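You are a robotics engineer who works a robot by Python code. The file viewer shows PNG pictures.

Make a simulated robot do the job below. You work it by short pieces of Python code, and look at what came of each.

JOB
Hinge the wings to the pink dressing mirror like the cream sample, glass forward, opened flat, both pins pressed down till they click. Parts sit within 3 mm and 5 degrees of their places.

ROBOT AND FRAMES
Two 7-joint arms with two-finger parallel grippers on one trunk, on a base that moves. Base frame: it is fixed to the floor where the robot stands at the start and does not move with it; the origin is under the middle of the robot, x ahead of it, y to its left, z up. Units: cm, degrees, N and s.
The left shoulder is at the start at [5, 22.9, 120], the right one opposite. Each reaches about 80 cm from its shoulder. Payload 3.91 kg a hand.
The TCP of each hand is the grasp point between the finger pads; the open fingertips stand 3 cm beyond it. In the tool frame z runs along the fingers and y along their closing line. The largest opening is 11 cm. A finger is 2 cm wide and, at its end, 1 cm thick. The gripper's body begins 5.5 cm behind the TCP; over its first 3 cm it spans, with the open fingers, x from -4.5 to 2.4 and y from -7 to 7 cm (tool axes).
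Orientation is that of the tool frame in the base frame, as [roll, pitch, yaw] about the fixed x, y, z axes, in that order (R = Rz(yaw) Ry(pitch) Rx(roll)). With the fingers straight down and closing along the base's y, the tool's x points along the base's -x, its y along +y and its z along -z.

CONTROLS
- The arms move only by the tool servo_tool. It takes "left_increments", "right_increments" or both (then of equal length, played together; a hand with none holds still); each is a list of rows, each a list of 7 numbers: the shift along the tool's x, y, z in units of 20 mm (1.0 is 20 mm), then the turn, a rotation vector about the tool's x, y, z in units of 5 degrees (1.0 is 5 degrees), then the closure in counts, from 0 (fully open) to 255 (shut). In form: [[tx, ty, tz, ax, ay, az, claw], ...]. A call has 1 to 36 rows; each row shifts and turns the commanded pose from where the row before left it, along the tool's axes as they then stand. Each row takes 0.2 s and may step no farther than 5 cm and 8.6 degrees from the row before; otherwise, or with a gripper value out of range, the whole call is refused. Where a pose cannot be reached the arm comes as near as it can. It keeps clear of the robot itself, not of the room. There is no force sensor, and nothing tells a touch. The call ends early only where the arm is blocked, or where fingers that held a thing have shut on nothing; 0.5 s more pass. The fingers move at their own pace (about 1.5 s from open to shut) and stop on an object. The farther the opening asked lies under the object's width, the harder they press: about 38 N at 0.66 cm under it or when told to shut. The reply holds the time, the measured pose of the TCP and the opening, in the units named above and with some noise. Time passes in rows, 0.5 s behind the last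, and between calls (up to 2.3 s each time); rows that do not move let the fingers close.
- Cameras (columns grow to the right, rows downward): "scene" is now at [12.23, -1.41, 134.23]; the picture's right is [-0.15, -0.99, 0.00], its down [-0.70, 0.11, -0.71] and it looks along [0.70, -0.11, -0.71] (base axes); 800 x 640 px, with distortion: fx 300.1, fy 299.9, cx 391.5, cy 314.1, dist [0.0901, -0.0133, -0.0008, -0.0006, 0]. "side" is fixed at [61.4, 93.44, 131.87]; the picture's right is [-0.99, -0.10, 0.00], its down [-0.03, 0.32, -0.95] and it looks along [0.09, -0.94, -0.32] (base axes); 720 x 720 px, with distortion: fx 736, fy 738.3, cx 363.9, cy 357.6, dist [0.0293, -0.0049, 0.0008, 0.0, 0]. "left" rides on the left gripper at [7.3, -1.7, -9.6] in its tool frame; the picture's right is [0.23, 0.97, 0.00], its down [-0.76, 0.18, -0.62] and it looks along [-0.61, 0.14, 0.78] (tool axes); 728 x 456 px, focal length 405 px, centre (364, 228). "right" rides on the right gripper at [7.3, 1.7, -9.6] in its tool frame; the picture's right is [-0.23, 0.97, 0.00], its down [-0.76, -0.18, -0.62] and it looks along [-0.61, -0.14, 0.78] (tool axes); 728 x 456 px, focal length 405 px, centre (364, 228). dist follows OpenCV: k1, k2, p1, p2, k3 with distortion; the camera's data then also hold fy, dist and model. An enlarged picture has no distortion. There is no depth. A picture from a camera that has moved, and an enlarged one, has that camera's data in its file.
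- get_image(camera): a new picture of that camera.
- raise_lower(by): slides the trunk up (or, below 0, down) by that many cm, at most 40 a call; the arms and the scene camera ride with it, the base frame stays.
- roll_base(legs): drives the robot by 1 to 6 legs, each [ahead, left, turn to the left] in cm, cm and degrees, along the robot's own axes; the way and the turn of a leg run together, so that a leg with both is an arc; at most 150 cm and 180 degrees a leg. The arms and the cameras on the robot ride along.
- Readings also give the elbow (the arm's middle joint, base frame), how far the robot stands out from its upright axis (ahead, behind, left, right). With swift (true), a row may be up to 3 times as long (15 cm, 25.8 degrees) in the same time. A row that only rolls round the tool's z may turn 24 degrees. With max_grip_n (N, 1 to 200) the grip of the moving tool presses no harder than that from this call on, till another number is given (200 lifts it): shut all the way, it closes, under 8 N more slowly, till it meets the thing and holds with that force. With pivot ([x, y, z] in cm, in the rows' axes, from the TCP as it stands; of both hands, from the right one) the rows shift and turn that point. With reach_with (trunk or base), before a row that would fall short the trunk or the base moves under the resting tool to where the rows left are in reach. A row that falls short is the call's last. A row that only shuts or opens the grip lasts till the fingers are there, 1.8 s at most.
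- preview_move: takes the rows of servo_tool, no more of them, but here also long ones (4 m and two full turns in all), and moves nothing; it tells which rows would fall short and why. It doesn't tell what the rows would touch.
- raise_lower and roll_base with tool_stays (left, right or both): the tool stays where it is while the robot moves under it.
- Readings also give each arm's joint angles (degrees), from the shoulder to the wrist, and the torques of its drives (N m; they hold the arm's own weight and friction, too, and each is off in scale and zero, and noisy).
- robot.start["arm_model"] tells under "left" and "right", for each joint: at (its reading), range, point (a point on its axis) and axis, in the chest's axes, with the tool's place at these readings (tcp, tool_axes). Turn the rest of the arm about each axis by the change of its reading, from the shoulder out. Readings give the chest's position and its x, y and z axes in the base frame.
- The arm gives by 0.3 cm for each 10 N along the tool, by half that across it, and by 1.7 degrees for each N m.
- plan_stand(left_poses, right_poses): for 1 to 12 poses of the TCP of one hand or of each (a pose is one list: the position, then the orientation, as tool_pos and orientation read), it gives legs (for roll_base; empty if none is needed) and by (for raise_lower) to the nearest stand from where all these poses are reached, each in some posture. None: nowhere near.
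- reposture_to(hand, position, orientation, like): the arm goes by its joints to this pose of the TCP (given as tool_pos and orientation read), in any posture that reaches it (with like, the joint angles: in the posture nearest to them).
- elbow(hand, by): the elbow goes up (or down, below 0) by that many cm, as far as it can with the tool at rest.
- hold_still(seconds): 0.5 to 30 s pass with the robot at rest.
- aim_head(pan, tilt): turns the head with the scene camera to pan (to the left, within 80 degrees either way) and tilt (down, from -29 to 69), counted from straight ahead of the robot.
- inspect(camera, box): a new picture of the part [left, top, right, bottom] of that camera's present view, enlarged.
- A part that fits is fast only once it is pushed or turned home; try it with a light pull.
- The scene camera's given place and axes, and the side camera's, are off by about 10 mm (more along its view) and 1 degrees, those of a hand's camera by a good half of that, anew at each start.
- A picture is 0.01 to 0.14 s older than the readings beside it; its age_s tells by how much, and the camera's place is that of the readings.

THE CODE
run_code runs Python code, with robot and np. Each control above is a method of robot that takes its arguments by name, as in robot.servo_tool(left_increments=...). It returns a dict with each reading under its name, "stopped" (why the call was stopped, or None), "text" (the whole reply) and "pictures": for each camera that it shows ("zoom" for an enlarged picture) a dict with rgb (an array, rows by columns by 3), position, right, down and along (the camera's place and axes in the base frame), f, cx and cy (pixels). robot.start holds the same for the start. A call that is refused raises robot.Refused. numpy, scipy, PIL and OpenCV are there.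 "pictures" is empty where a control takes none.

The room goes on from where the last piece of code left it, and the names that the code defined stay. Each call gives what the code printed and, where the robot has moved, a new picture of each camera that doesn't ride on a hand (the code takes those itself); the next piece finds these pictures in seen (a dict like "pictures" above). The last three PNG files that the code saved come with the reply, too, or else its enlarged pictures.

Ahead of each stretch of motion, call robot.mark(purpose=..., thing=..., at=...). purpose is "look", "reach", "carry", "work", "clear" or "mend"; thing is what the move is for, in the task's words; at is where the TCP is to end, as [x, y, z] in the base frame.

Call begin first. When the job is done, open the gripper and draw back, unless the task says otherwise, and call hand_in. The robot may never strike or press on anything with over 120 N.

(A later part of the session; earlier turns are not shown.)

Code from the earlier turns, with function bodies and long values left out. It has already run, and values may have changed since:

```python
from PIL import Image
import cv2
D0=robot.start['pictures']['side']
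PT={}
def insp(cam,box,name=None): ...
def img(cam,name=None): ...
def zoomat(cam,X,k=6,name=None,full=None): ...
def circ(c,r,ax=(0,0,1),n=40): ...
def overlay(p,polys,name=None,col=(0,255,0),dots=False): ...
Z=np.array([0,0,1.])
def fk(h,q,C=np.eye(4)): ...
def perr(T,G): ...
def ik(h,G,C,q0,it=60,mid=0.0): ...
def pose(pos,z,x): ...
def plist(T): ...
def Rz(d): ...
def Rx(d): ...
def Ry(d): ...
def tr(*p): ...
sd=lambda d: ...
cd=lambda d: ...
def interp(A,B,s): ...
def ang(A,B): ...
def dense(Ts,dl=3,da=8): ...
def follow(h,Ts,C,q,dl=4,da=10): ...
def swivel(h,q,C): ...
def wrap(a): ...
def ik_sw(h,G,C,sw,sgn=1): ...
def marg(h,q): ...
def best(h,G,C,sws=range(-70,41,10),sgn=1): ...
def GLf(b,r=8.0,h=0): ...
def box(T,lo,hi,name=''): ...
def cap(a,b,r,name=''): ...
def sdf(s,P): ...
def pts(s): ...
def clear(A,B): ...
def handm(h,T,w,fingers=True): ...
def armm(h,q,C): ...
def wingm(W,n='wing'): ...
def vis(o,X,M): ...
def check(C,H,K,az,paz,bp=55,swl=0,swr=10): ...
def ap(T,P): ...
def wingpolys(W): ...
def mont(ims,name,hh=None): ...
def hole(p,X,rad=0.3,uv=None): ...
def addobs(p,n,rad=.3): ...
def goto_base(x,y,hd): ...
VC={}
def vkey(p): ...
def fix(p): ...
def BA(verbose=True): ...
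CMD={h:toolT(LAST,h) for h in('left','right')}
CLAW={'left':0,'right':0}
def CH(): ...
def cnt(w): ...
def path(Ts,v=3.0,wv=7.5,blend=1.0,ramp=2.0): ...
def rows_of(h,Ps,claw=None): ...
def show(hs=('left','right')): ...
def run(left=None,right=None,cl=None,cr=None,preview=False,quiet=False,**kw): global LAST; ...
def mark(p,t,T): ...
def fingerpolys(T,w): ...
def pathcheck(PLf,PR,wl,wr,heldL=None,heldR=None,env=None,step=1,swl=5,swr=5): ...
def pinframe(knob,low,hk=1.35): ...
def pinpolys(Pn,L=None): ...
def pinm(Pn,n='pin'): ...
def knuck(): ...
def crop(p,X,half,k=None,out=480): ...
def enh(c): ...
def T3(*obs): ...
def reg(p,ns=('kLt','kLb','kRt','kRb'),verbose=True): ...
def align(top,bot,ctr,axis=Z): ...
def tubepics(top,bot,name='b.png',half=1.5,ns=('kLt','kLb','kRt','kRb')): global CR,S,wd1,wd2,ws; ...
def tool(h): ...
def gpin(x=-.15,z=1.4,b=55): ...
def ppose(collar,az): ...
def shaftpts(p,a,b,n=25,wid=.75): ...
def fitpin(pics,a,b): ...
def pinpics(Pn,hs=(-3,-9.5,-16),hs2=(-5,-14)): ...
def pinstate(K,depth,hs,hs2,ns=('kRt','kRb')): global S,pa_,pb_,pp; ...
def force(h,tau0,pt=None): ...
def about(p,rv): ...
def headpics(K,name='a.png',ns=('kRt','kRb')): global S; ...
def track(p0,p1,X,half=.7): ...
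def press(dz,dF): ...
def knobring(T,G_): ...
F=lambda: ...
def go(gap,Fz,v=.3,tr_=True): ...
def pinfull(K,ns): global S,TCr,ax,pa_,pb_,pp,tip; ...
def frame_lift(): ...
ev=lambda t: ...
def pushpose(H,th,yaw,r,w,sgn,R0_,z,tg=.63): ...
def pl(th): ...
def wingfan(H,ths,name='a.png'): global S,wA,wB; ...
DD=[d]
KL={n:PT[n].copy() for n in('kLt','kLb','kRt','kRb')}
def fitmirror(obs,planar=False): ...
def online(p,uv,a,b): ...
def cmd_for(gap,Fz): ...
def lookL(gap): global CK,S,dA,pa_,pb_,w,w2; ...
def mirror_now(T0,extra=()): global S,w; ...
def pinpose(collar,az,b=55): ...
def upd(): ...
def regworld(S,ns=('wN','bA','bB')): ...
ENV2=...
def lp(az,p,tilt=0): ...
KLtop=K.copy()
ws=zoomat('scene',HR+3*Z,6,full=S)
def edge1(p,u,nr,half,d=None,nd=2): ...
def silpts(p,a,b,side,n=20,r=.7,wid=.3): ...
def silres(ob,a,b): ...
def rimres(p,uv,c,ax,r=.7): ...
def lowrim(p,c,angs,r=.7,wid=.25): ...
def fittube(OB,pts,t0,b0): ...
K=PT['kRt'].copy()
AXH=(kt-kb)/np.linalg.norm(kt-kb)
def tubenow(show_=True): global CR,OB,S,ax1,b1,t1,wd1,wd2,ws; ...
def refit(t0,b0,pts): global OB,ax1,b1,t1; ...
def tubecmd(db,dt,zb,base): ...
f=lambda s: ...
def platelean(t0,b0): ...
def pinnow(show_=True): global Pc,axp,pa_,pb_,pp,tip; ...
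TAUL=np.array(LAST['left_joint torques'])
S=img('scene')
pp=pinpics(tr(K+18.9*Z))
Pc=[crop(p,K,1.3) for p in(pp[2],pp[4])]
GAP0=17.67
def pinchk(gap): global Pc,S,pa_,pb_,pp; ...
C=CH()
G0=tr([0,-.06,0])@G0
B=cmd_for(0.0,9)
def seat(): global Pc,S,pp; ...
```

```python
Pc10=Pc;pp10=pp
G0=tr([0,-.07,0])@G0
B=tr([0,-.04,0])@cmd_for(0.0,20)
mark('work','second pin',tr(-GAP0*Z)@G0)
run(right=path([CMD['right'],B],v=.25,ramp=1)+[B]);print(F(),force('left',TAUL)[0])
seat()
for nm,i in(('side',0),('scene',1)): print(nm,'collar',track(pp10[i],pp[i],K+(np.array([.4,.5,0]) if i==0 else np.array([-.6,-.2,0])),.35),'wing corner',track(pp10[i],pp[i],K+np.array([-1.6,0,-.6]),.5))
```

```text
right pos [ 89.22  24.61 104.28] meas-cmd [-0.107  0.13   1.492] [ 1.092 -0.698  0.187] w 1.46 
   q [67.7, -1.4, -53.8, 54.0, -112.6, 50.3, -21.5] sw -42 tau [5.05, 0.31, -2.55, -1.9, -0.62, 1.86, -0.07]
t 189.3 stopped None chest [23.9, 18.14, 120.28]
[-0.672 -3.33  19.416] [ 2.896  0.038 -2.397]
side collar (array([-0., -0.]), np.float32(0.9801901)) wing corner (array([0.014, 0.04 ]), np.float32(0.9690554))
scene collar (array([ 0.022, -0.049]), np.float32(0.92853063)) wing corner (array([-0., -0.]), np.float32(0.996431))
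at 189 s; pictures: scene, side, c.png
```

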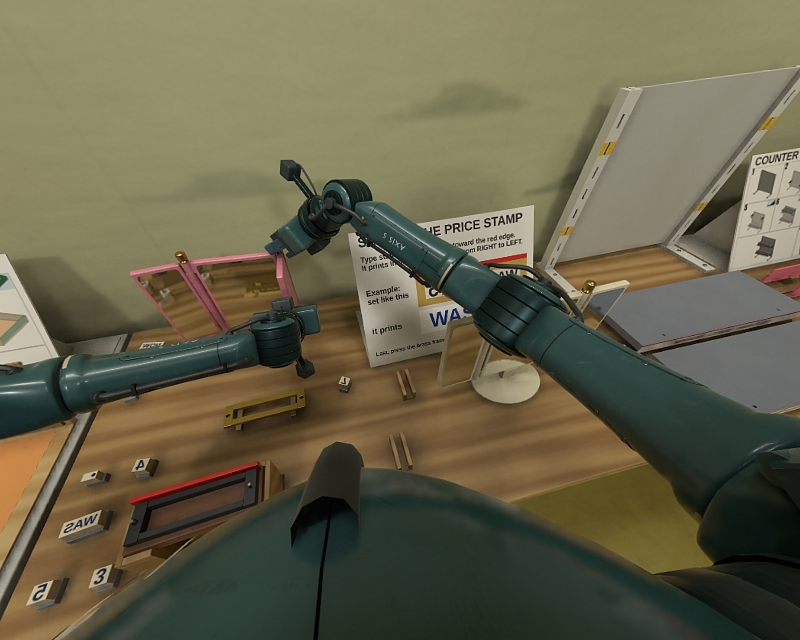

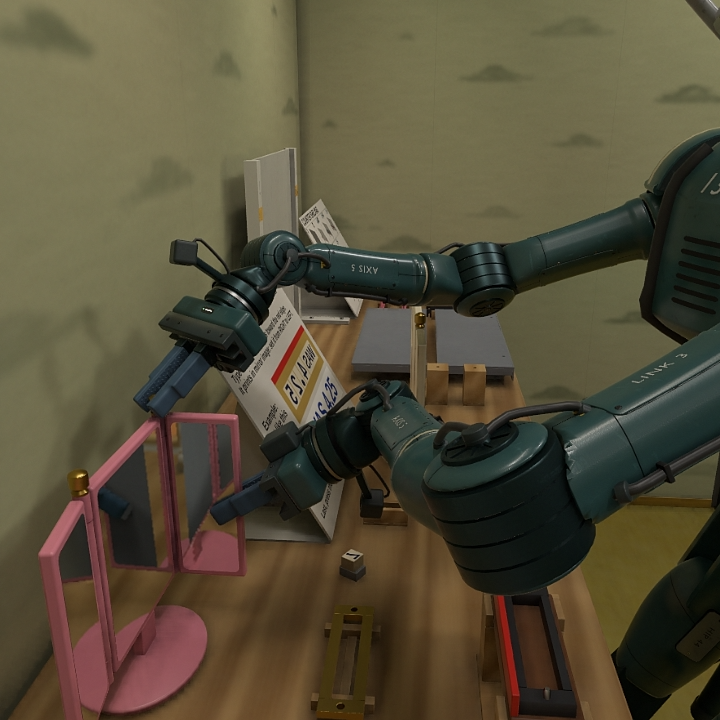

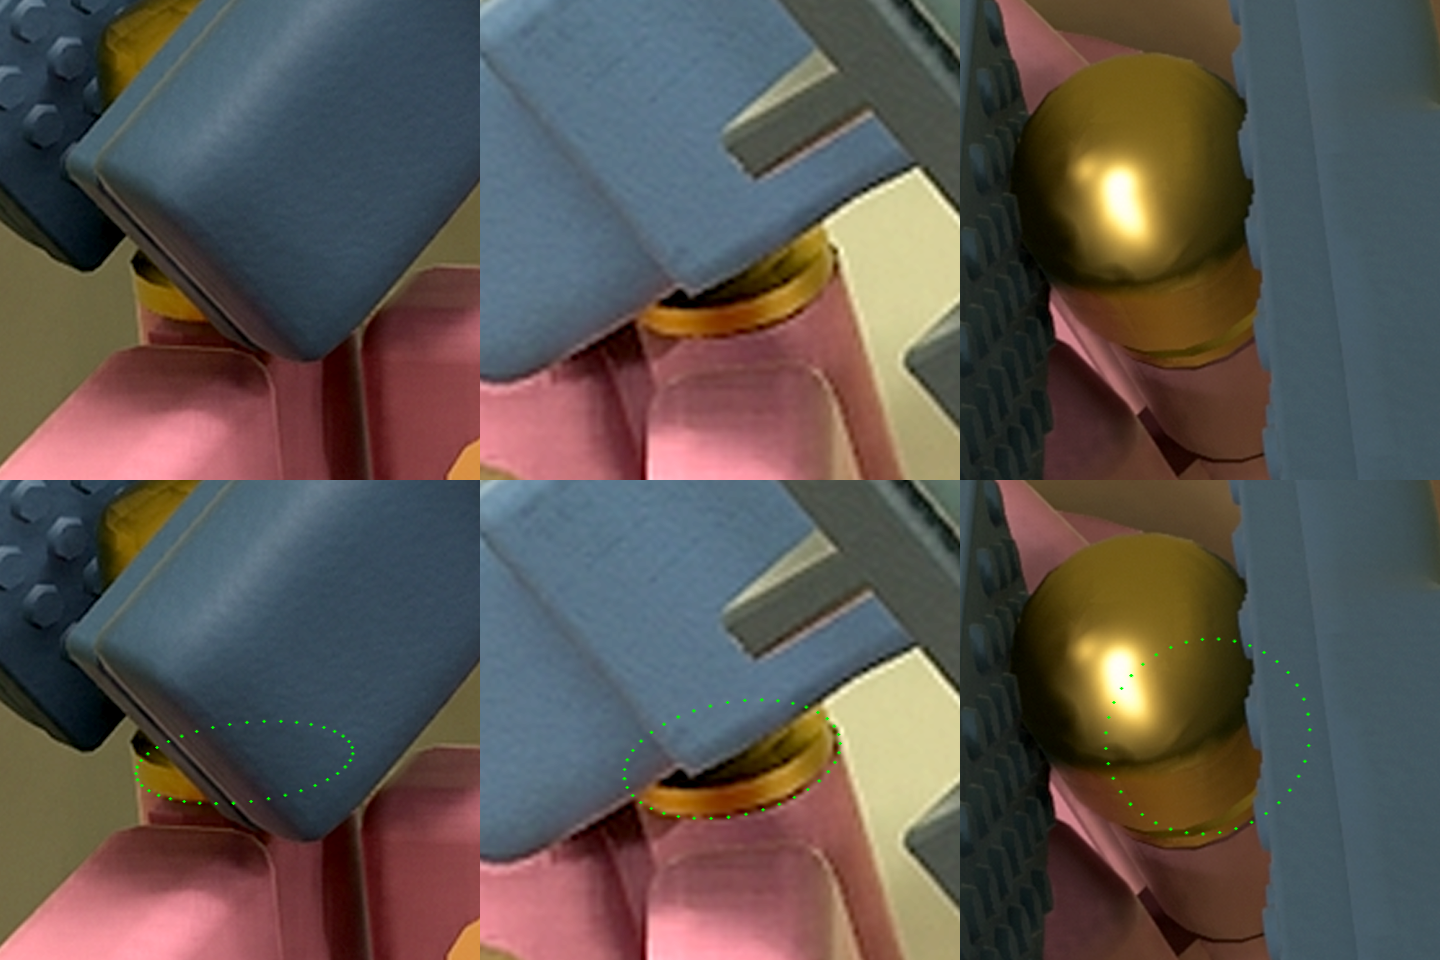

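```python
import linecache
seenf=[]
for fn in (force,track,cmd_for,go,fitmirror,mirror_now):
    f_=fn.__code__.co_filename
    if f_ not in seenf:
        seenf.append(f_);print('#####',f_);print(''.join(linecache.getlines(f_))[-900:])
```

```text
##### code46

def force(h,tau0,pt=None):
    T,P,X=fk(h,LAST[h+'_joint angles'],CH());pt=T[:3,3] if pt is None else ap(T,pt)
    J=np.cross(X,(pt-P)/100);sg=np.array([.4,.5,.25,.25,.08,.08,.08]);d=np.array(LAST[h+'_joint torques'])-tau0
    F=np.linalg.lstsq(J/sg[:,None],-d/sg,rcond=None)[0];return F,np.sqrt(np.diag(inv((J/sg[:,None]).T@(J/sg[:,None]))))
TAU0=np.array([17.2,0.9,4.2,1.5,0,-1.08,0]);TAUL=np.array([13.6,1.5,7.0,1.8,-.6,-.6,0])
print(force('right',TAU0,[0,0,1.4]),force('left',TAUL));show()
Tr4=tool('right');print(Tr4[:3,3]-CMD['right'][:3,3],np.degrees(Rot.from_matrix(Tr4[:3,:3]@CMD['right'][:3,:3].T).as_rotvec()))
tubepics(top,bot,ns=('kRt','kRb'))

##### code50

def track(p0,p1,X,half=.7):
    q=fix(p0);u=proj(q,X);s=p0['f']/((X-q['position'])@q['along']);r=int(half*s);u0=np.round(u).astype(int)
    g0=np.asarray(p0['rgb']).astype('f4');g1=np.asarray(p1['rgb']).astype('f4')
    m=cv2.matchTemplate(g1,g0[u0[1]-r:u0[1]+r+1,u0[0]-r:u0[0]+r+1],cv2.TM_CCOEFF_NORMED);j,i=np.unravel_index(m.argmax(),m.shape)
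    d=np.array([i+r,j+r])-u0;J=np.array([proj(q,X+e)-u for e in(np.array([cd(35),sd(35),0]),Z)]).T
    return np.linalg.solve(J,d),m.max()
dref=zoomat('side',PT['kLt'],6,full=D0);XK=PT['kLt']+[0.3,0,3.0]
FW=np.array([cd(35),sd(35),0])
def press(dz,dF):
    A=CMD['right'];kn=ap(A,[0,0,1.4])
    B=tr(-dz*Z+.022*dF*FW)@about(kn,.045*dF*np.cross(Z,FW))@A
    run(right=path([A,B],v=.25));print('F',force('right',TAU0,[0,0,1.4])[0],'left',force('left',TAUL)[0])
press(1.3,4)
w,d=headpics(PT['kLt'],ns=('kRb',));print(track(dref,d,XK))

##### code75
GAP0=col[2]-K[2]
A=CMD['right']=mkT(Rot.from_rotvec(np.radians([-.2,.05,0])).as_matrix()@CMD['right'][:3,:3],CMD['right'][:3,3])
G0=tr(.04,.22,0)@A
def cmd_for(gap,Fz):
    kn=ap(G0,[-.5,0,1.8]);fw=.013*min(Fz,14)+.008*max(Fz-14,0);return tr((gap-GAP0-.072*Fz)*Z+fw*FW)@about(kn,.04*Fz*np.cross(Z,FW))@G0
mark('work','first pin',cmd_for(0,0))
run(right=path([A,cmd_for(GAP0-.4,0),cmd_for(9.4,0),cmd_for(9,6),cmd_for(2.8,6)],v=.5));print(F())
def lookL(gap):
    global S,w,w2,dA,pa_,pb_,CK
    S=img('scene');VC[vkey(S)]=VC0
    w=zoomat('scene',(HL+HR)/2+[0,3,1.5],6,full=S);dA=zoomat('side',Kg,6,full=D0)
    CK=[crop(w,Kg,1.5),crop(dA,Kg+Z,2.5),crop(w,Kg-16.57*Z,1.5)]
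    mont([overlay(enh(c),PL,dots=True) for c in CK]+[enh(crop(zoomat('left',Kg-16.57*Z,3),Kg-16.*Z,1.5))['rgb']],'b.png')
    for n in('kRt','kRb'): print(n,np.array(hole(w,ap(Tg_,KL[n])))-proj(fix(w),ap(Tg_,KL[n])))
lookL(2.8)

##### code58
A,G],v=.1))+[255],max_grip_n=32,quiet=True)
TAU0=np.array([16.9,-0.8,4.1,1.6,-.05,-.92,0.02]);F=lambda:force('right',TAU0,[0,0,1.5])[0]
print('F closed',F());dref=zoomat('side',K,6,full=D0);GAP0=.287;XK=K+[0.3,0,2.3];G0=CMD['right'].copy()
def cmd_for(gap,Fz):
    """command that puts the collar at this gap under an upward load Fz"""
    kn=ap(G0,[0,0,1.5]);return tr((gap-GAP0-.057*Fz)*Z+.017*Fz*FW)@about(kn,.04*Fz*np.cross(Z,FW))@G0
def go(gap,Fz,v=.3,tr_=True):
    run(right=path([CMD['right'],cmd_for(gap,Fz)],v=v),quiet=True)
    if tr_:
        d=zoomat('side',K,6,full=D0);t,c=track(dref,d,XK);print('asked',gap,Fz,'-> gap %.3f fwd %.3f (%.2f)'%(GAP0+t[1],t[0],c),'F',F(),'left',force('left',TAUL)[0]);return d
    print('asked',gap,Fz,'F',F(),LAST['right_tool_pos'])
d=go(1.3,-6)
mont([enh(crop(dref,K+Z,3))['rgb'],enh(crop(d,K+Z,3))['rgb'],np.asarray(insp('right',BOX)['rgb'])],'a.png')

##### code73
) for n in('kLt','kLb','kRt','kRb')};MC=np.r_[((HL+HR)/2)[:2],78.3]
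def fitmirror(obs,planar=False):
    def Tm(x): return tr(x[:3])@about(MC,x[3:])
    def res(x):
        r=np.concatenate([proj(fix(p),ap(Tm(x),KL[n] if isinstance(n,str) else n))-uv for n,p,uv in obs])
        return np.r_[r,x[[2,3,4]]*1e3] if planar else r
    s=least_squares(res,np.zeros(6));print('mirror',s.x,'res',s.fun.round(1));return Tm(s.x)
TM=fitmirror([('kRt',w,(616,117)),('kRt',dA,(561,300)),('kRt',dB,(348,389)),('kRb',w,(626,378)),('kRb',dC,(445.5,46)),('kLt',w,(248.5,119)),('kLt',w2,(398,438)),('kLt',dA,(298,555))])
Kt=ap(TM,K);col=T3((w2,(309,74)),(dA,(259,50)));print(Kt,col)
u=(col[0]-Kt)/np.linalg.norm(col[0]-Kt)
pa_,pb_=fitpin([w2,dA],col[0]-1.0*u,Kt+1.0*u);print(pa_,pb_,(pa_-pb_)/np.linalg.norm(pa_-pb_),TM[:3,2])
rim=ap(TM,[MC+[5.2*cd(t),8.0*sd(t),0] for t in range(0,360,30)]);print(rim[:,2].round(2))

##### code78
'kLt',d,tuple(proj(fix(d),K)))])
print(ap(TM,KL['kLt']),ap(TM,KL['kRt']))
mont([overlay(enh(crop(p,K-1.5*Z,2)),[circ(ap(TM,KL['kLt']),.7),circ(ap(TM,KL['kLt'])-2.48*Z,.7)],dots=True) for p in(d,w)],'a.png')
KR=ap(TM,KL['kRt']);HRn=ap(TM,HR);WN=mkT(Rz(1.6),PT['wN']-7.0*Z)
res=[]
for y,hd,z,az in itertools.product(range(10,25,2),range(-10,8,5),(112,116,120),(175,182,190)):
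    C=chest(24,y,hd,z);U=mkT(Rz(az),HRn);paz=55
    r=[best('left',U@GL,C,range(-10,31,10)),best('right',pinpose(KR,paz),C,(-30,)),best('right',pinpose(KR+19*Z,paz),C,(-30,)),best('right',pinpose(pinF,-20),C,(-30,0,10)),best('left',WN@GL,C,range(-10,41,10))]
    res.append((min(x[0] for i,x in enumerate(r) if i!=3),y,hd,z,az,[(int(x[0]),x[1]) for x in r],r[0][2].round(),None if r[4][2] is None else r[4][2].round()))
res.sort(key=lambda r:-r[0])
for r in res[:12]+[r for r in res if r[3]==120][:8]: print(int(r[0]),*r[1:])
at 189 s; pictures: none, as the robot has not moved
```

```python
pp20=pp
A=cmd_for(0,4);B=tr(1.0*Z)@A
mark('work','second pin',B)
run(right=path([CMD['right'],A],v=.4,ramp=1),quiet=True);print(F())
run(right=[A,A,A]+path([A,B],v=.25),max_grip_n=1.5);print(F(),force('left',TAUL)[0])
seat()
```

```text
[3.756 1.704 4.292]
right pos [ 89.11  24.58 105.15] meas-cmd [-0.106  0.219  0.223] [-0.041  0.019  0.305] w 1.57 
   q [68.7, -1.2, -53.9, 54.4, -112.4, 51.5, -20.9] sw -41 tau [19.07, -0.78, 4.96, 3.81, 0.41, -1.6, -0.06]
t 192.3 stopped None chest [24.13, 18.17, 120.36]
[ 0.147 -0.55  -3.833] [-0.094  0.585 -0.045]
at 192 s; pictures: scene, side, c.png
```

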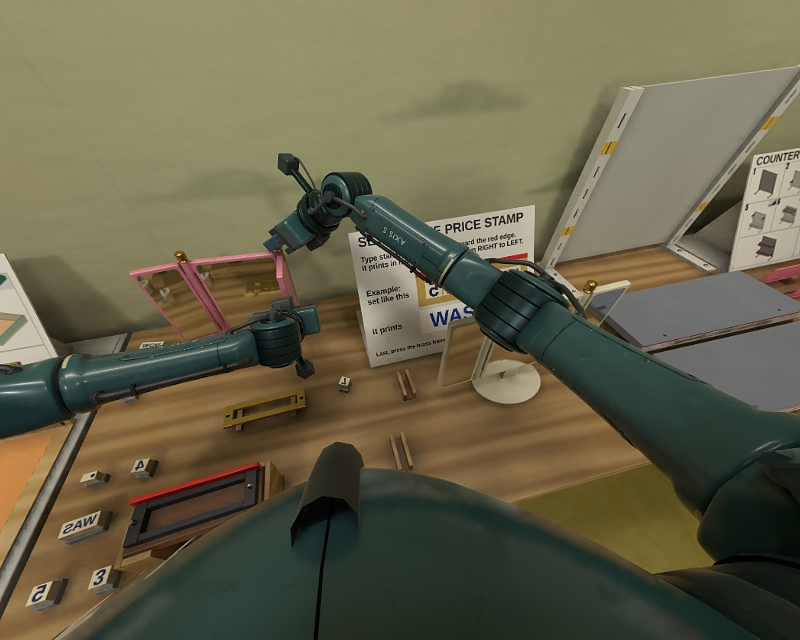

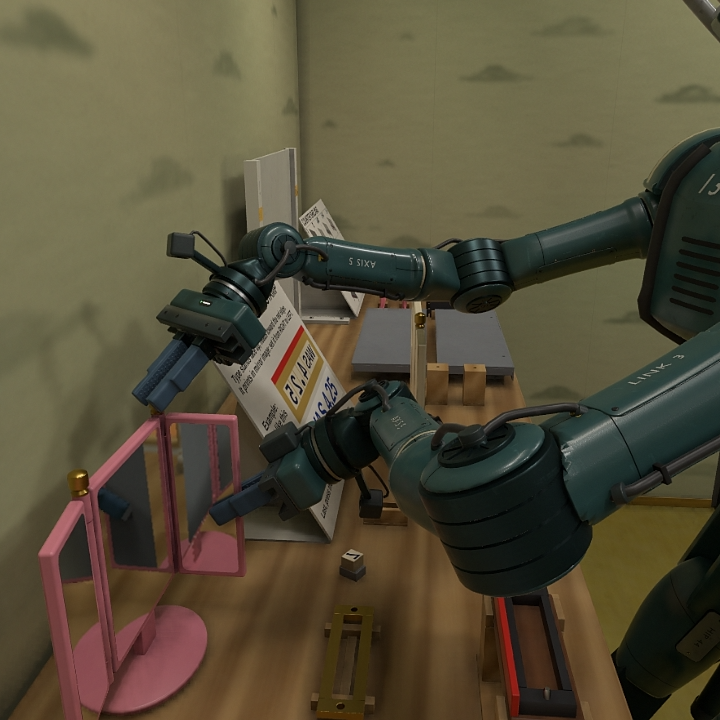

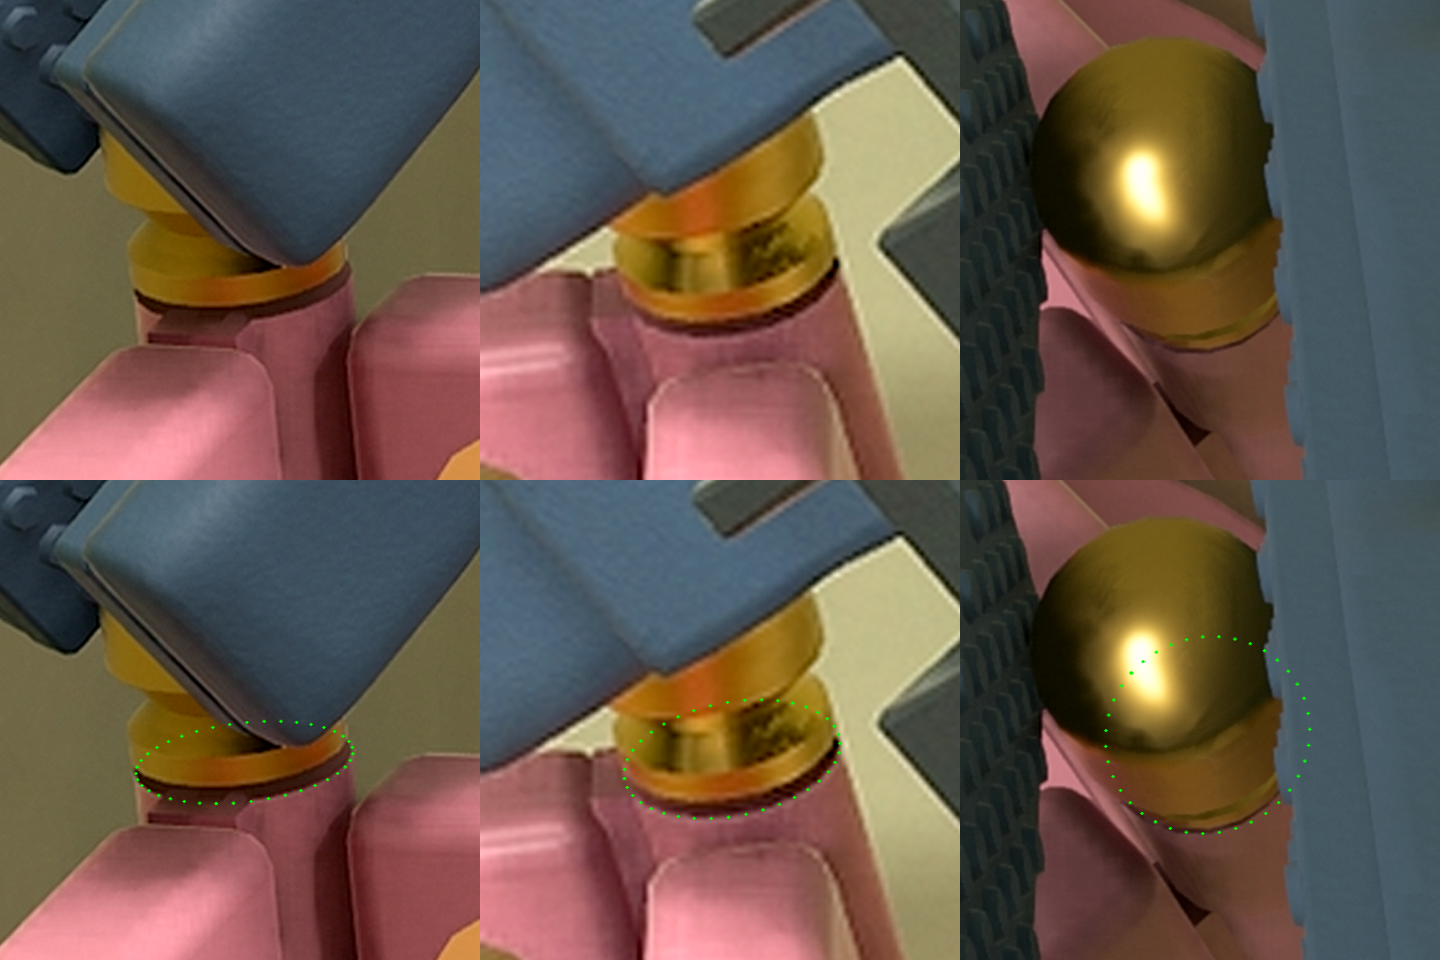

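```python
print([ (e[-1],np.round(e[1][:3,3],2) if hasattr(e[1],'shape') and np.ndim(e[1])==2 else np.round(e[1],2), np.round(e[2],2)) for e in ENV2 if e[-1]=='samplepin'])
print([k for k in PT])
d1=zoomat('side',KLtop,6,full=D0);s1=zoomat('scene',KLtop,6,full=S)
ds=insp('side',[360,260,480,380]);ss=insp('scene',[430,255,563,362])
a=np.asarray(ds['rgb'])
mont([enh(crop(d1,KLtop+.3*Z,1.6))['rgb'],enh(crop(s1,KLtop+.3*Z,1.6))['rgb'],cv2.resize(a[330:470,290:430],(480,480),interpolation=cv2.INTER_CUBIC)],'a.png')
```

```text
[('samplepin', array([ 63.9,  -8.8, 100. ]), array([ 63.9,  -8.8, 103.3])), ('samplepin', array([ 64.7, -25.5, 100. ]), array([ 64.7, -25.5, 103.3]))]
['wN', 'wF', 'bA', 'bB', 'sA', 'sB', 'kRt', 'kRb', 'kLt', 'kLb', 'pF', 'pN', 'sh', 'sgb', 'sgt', 'knF']
at 192 s; pictures: a.png
```

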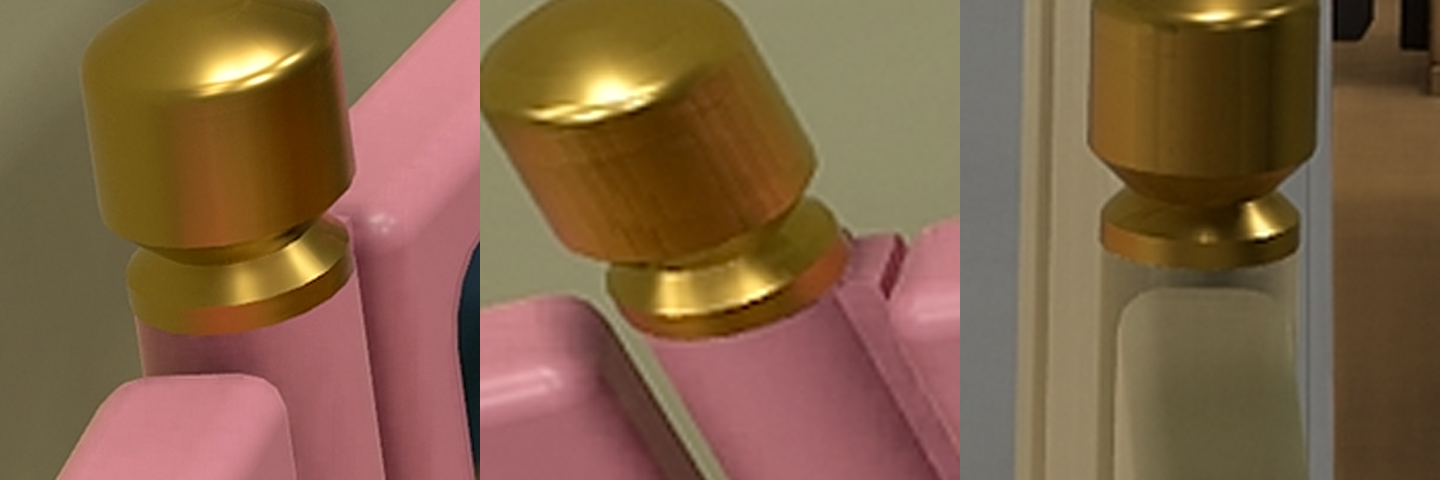

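```python
ppP=pp
A=CMD['right'];mark('work','second pin',A)
run(right=[A],cr=cnt(2.3),max_grip_n=32);print(F(),force('left',TAUL)[0])
seat()
```

```text
right pos [ 89.21  24.46 105.06] meas-cmd [-0.006  0.099  0.133] [ 0.008 -0.085  0.324] w 2.33 
   q [68.7, -1.1, -53.9, 54.7, -112.4, 51.6, -20.8] sw -41 tau [16.92, -1.5, 3.43, 2.35, 0.33, -0.89, 0.0]
t 193.1 stopped None chest [24.1, 18.16, 120.37]
[ 0.131 -1.524  0.745] [ 0.002  0.588 -0.11 ]
at 193 s; pictures: scene, side, c.png
```

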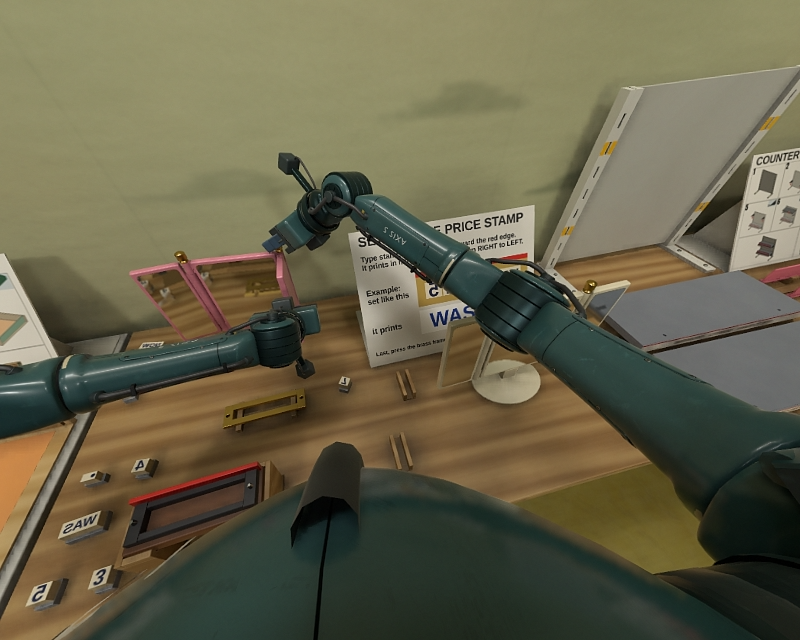

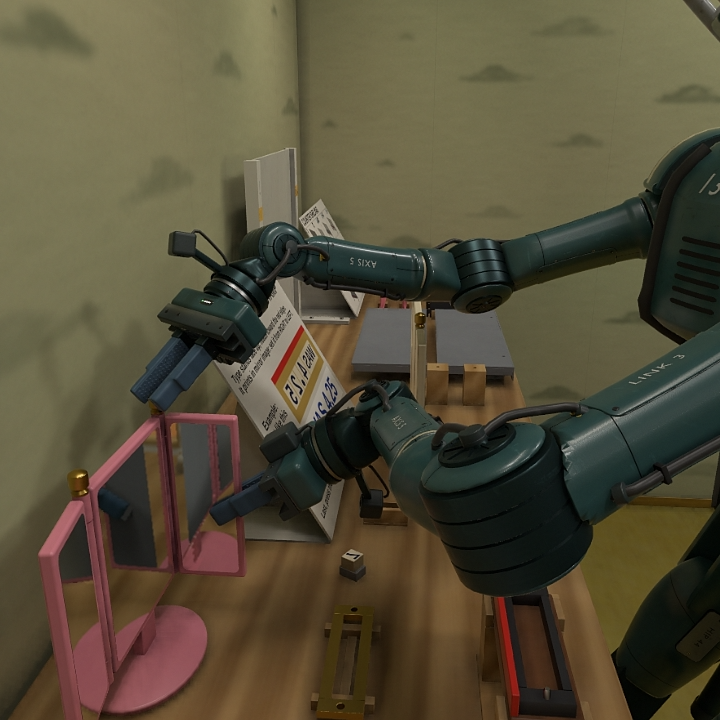

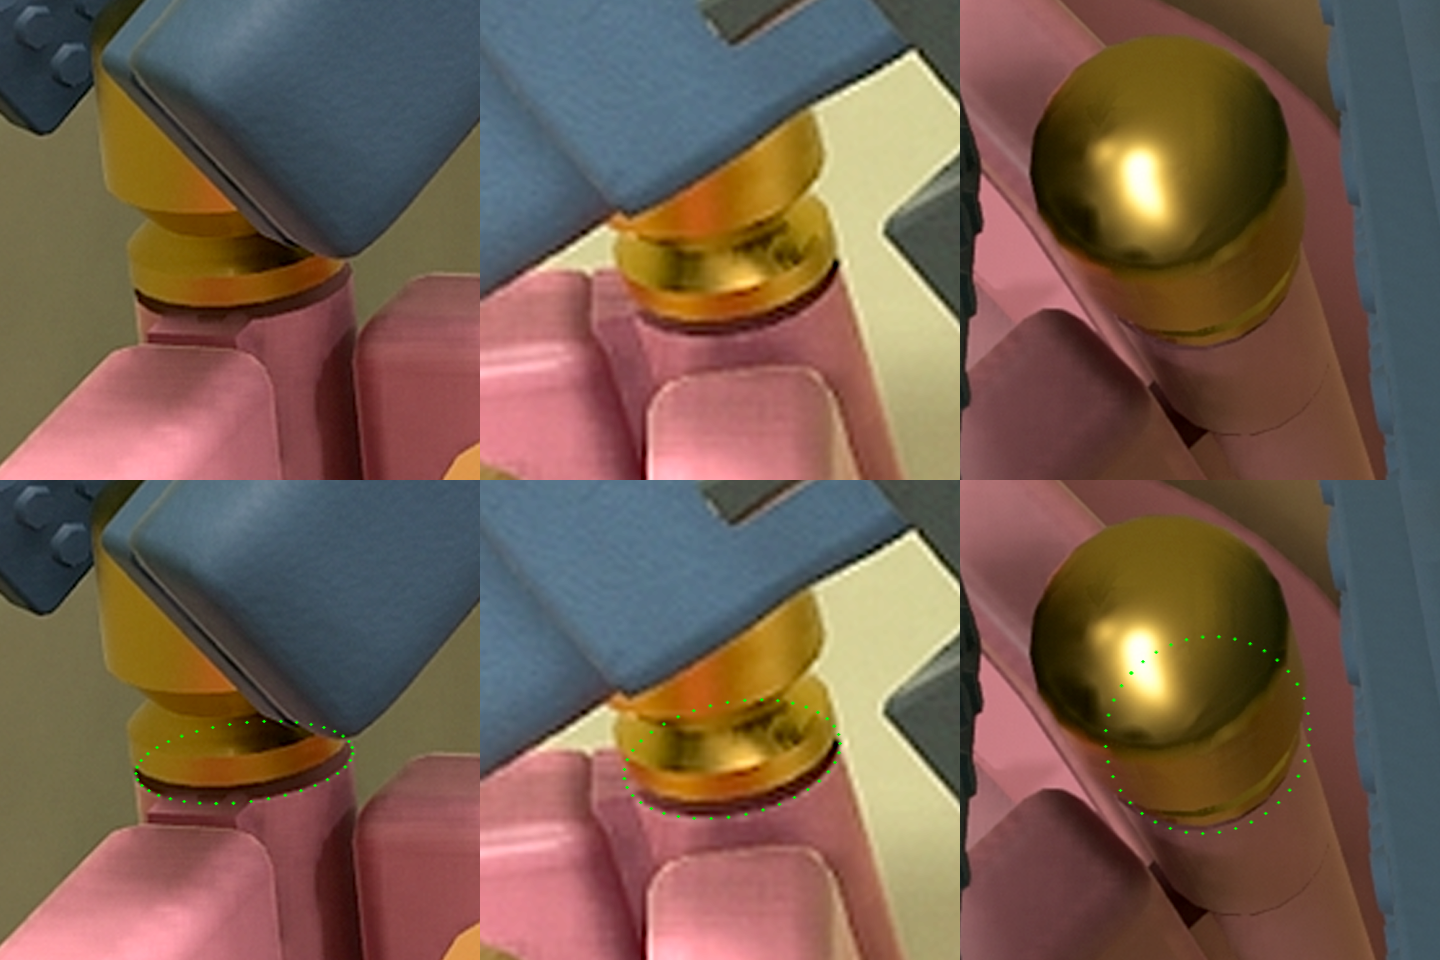

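```python
print(len(DD));K0=KL['kLt']
mont([overlay(enh(crop(x,K0,1.5)),[circ(K0,.7)],dots=True) for x in DD],'a.png')
for x in DD[1:]: print(track(DD[0],x,K0+[.3,0,2.3]),track(DD[0],x,K0+[0,.9,-1.2],.6))
```

```text
3
(array([-0.184,  0.216]), np.float32(0.9623329)) (array([-0.172,  0.219]), np.float32(0.98052275))
(array([-0.239,  0.571]), np.float32(0.966331)) (array([-0.218,  0.159]), np.float32(0.94521374))
at 193 s; pictures: a.png
```

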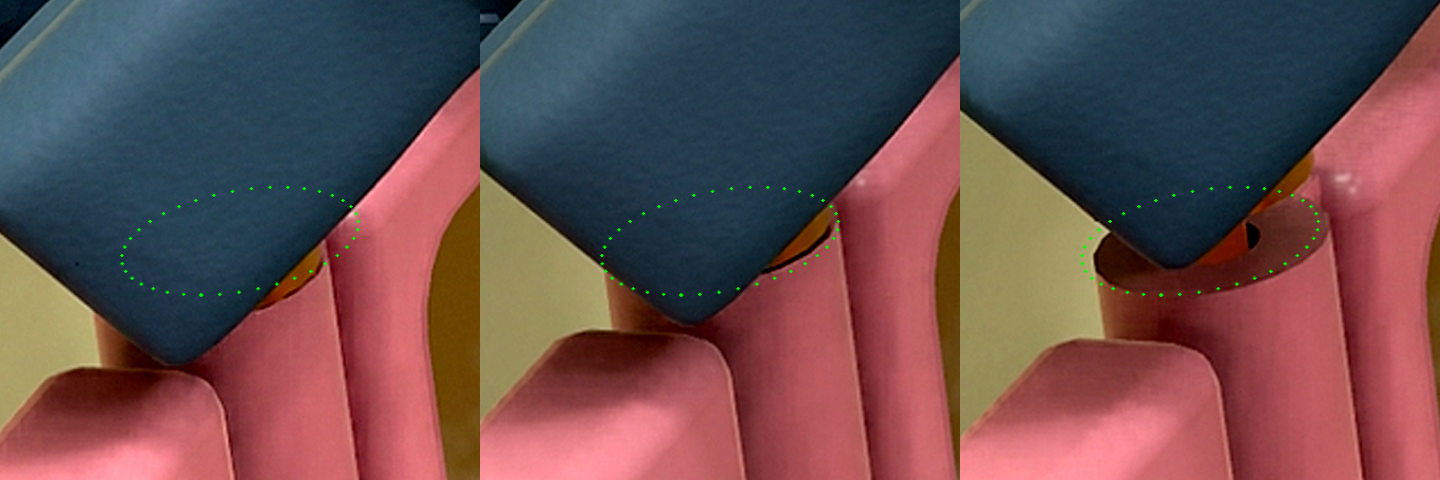

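```python
TAU0=np.array([17.0,-.9,3.5,2.25,.3,-.92,0.])
A=CMD['right'].copy();G=tr([.07,0,-.62])@A;L0=CMD['left'].copy();L1=tr(-.18*Z)@L0
mark('mend','second pin',tr(12.4*Z)@G)
P=path([A,G],v=.3,ramp=1)
run(right=P+[G],left=path([L0,L1],v=.09,ramp=1),cr=[CLAW['right']]*len(P)+[255],max_grip_n=32)
print(F(),force('left',TAUL)[0]);seat()
```

```text
left pos [81.72 25.52 92.15] meas-cmd [-0.111 -0.087  0.196] [ 0.424 -0.736 -0.103] w 1.15 
   q [65.7, 32.7, -93.1, 101.0, 6.7, -72.5, 92.8] sw -6 tau [12.31, 0.09, 4.85, 1.6, -0.36, 0.05, -0.01]
right pos [ 89.07  24.59 104.46] meas-cmd [-0.216  0.229  0.153] [0.074 0.01  0.387] w 1.48 
   q [68.1, -1.2, -54.0, 54.0, -112.1, 51.0, -21.6] sw -42 tau [17.46, -1.18, 3.91, 2.28, 0.15, -0.96, -0.07]
t 194.7 stopped None chest [24.07, 18.16, 120.37]
[-0.157  0.668 -0.6  ] [-0.664  1.014  3.499]
at 195 s; pictures: scene, side, c.png
```

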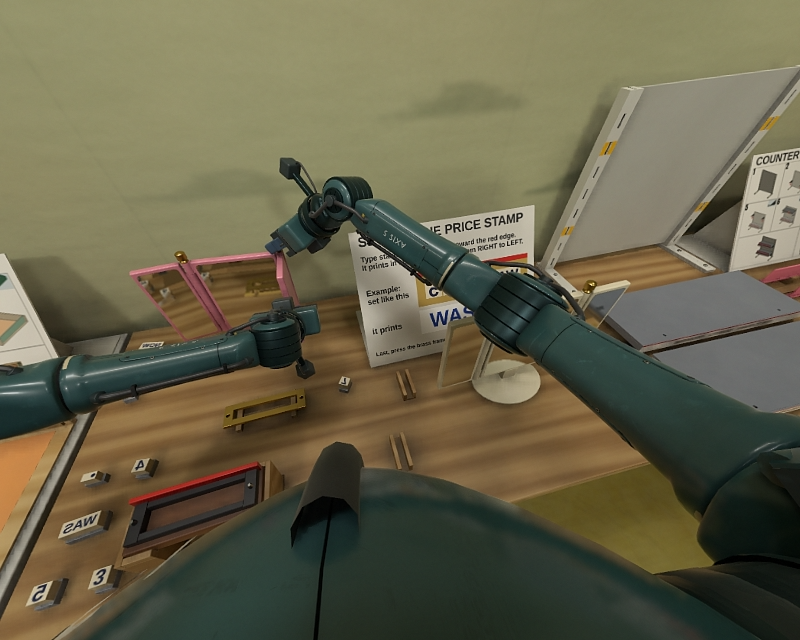

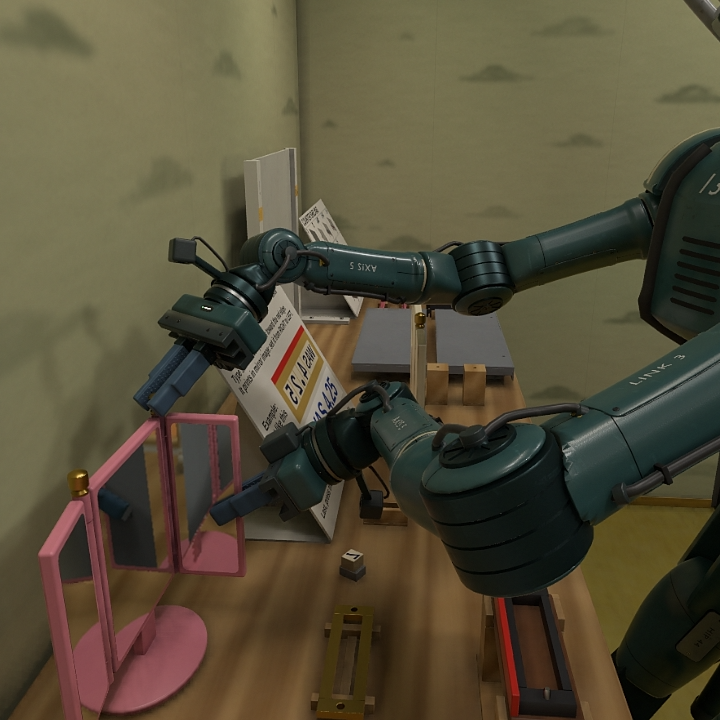

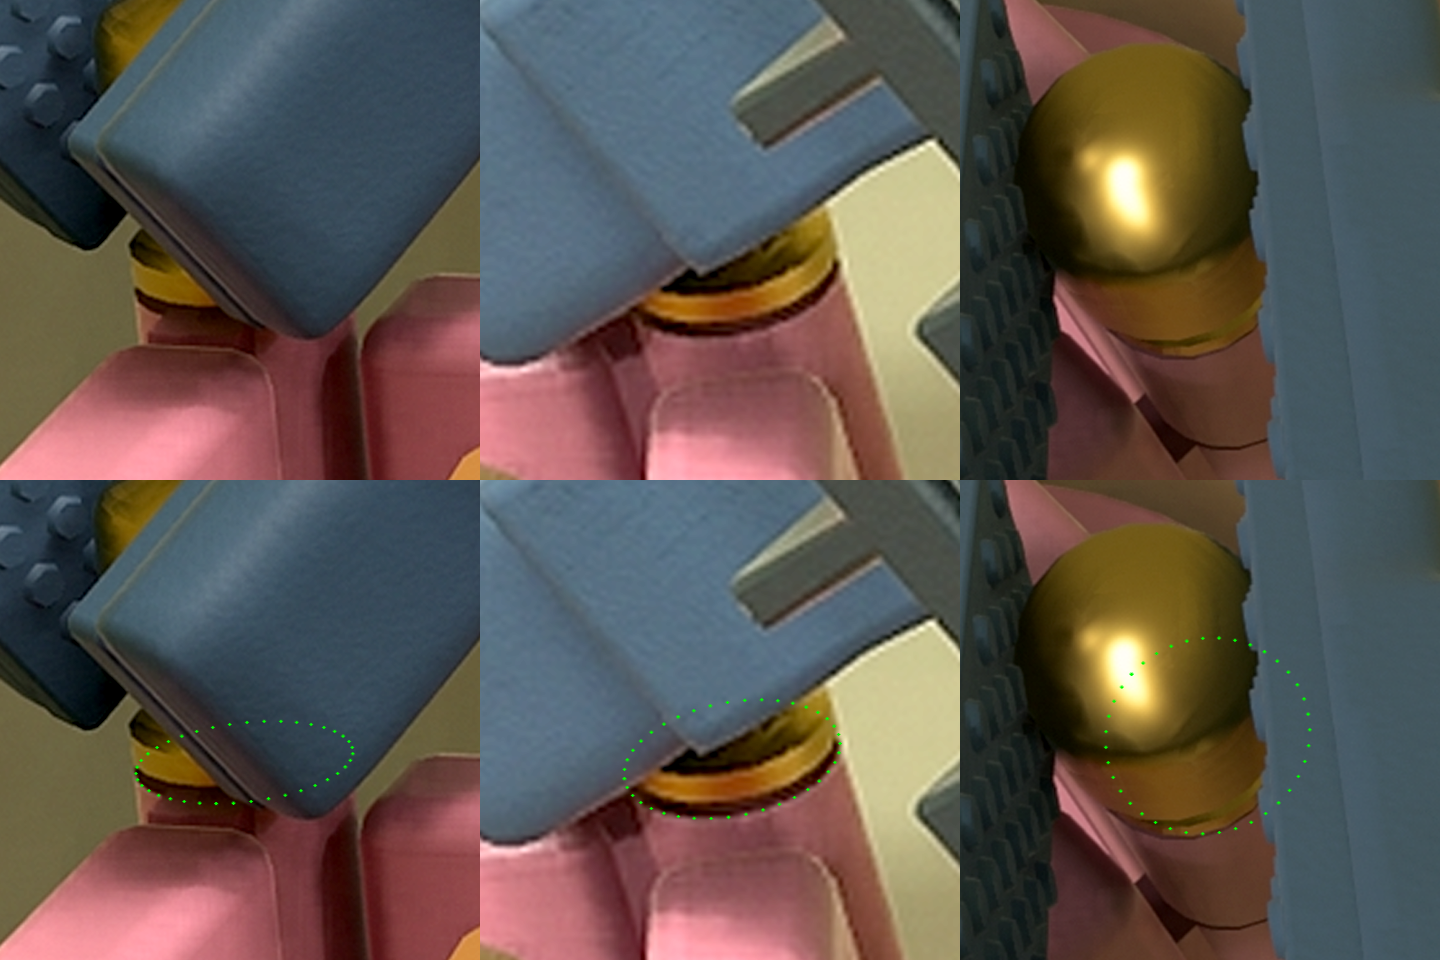

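```python
G0=CMD['right'].copy();GAP0=.10;fr0=pp[0]
def frame_mv():
    t,c=track(fr0,zoomat('side',K,6,full=D0),K+[0,3.,-.7],.7);print('  frame fwd %.3f lift %.3f (%.2f)'%(t[0],t[1],c));return np.abs(t).max()
run(right=path([G0,cmd_for(GAP0,-6),cmd_for(3,-6)],v=.6,ramp=1.5));print(F(),force('left',TAUL)[0])
if frame_mv()<.25:
    run(right=path([CMD['right'],cmd_for(9.3,-6),cmd_for(10.8,0),cmd_for(14,0)],v=1.1));print(F(),force('left',TAUL)[0]);frame_mv();pinchk(14)
```

```text
right pos [ 89.22  24.44 107.73] meas-cmd [-0.018  0.148  0.096] [0.107 0.128 0.451] w 1.48 
   q [70.9, -1.4, -51.9, 55.3, -112.9, 54.8, -19.4] sw -42 tau [22.38, -0.41, 5.9, 3.82, 0.55, -1.83, -0.07]
t 196.7 stopped None chest [24.03, 18.26, 119.98]
[ 1.726  3.039 -8.126] [-1.547  0.622  4.178]
  frame fwd -0.018 lift 0.014 (0.99)
right pos [ 89.14  24.44 118.51] meas-cmd [-0.146  0.079  0.303] [ 0.124 -0.094  0.505] w 1.48 
   q [83.0, -3.3, -49.4, 51.6, -109.2, 62.7, -16.3] sw -41 tau [17.53, -0.38, 3.52, 2.27, 0.27, -0.97, 0.01]
t 199.4 stopped None chest [23.98, 18.24, 119.98]
[ 0.092  0.608 -0.562] [1.827 0.024 2.493]
  frame fwd -0.000 lift -0.000 (0.99)
scene 25 med res 0.001 width 0.51
side 21 med res 0.001 width 0.52
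[-0.029 -0.073 13.   ] [ 0.013 -0.014  0.8  ]
code30:9: RuntimeWarning: invalid value encountered in divide
  c=dict(c);a=np.asarray(c['rgb']).astype(float);lo,hi=np.percentile(a,1),np.percentile(a,99.7);c['rgb']=(np.clip((a-lo)/(hi-lo),0,1)**.85*255).astype('uint8');return c
code30:9: RuntimeWarning: invalid value encountered in cast
  c=dict(c);a=np.asarray(c['rgb']).astype(float);lo,hi=np.percentile(a,1),np.percentile(a,99.7);c['rgb']=(np.clip((a-lo)/(hi-lo),0,1)**.85*255).astype('uint8');return c
at 199 s; pictures: scene, side, c.png
```

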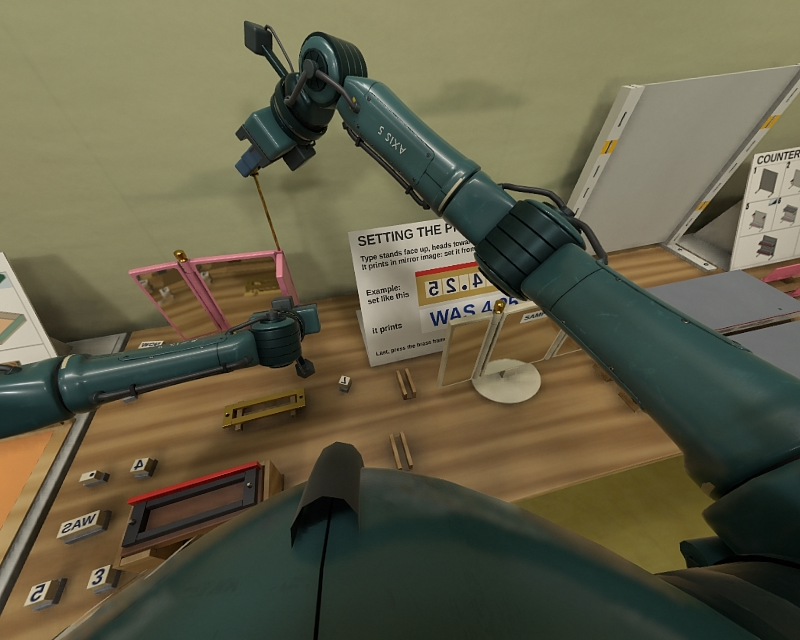

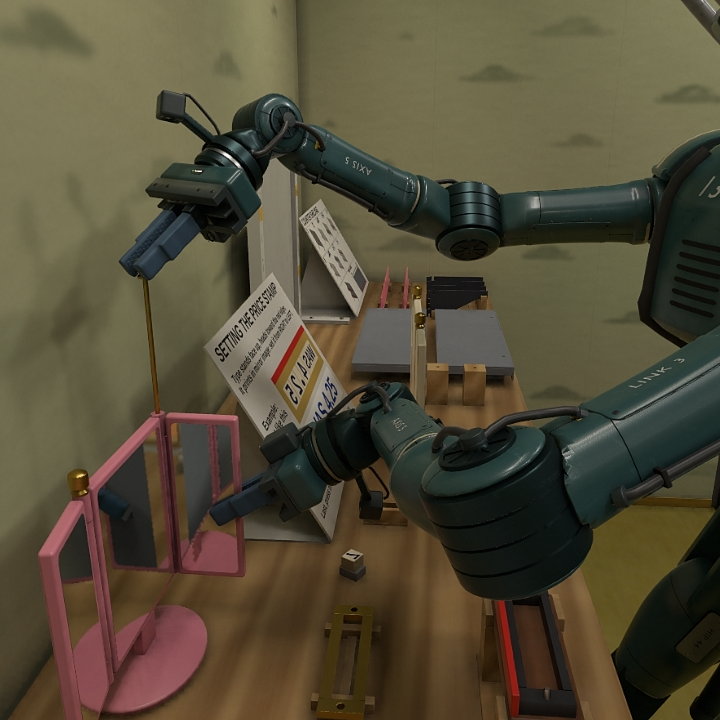

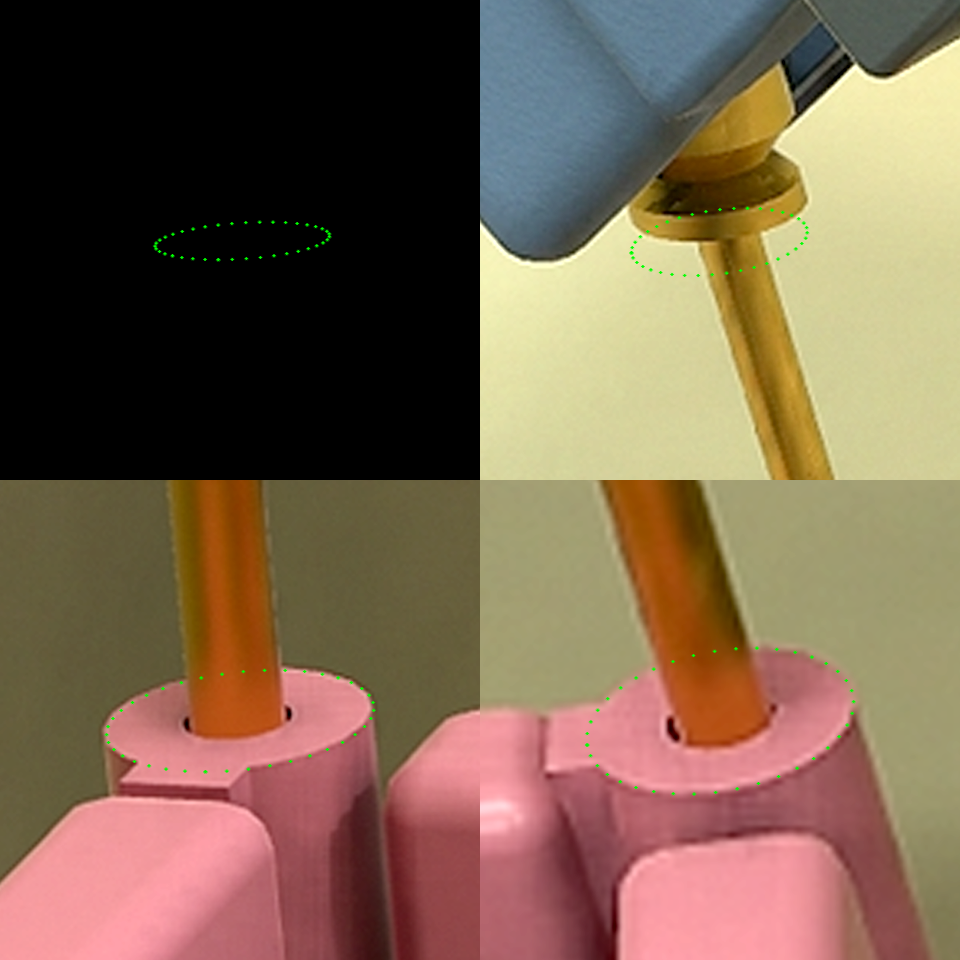

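```python
G0=tr([0,.03,0])@G0
mark('mend','second pin',cmd_for(0,0))
P=path([CMD['right'],cmd_for(10,0),cmd_for(8.8,6),cmd_for(3.,6)],v=1.1,ramp=1.5)
P+=[cmd_for(g,6) for g in (2.55,2.15,1.75,1.3,.85,.45,.15,0)]+[cmd_for(0,f_) for f_ in (9,12,15,18,20,20)]
run(right=P);print(F(),force('left',TAUL)[0]);frame_mv();seat()
```

```text
right pos [ 89.28  24.6  104.41] meas-cmd [-0.149  0.004  1.627] [ 1.009 -0.572  0.168] w 1.48 
   q [68.5, -1.3, -54.6, 53.6, -111.8, 50.4, -21.2] sw -41 tau [7.77, -0.56, -1.13, -1.18, -0.46, 1.16, -0.02]
t 204.6 stopped None chest [23.81, 18.21, 120.01]
[-1.587 -2.436 15.047] [2.965 0.824 1.326]
  frame fwd -0.000 lift -0.000 (1.00)
at 205 s; pictures: scene, side, c.png
```

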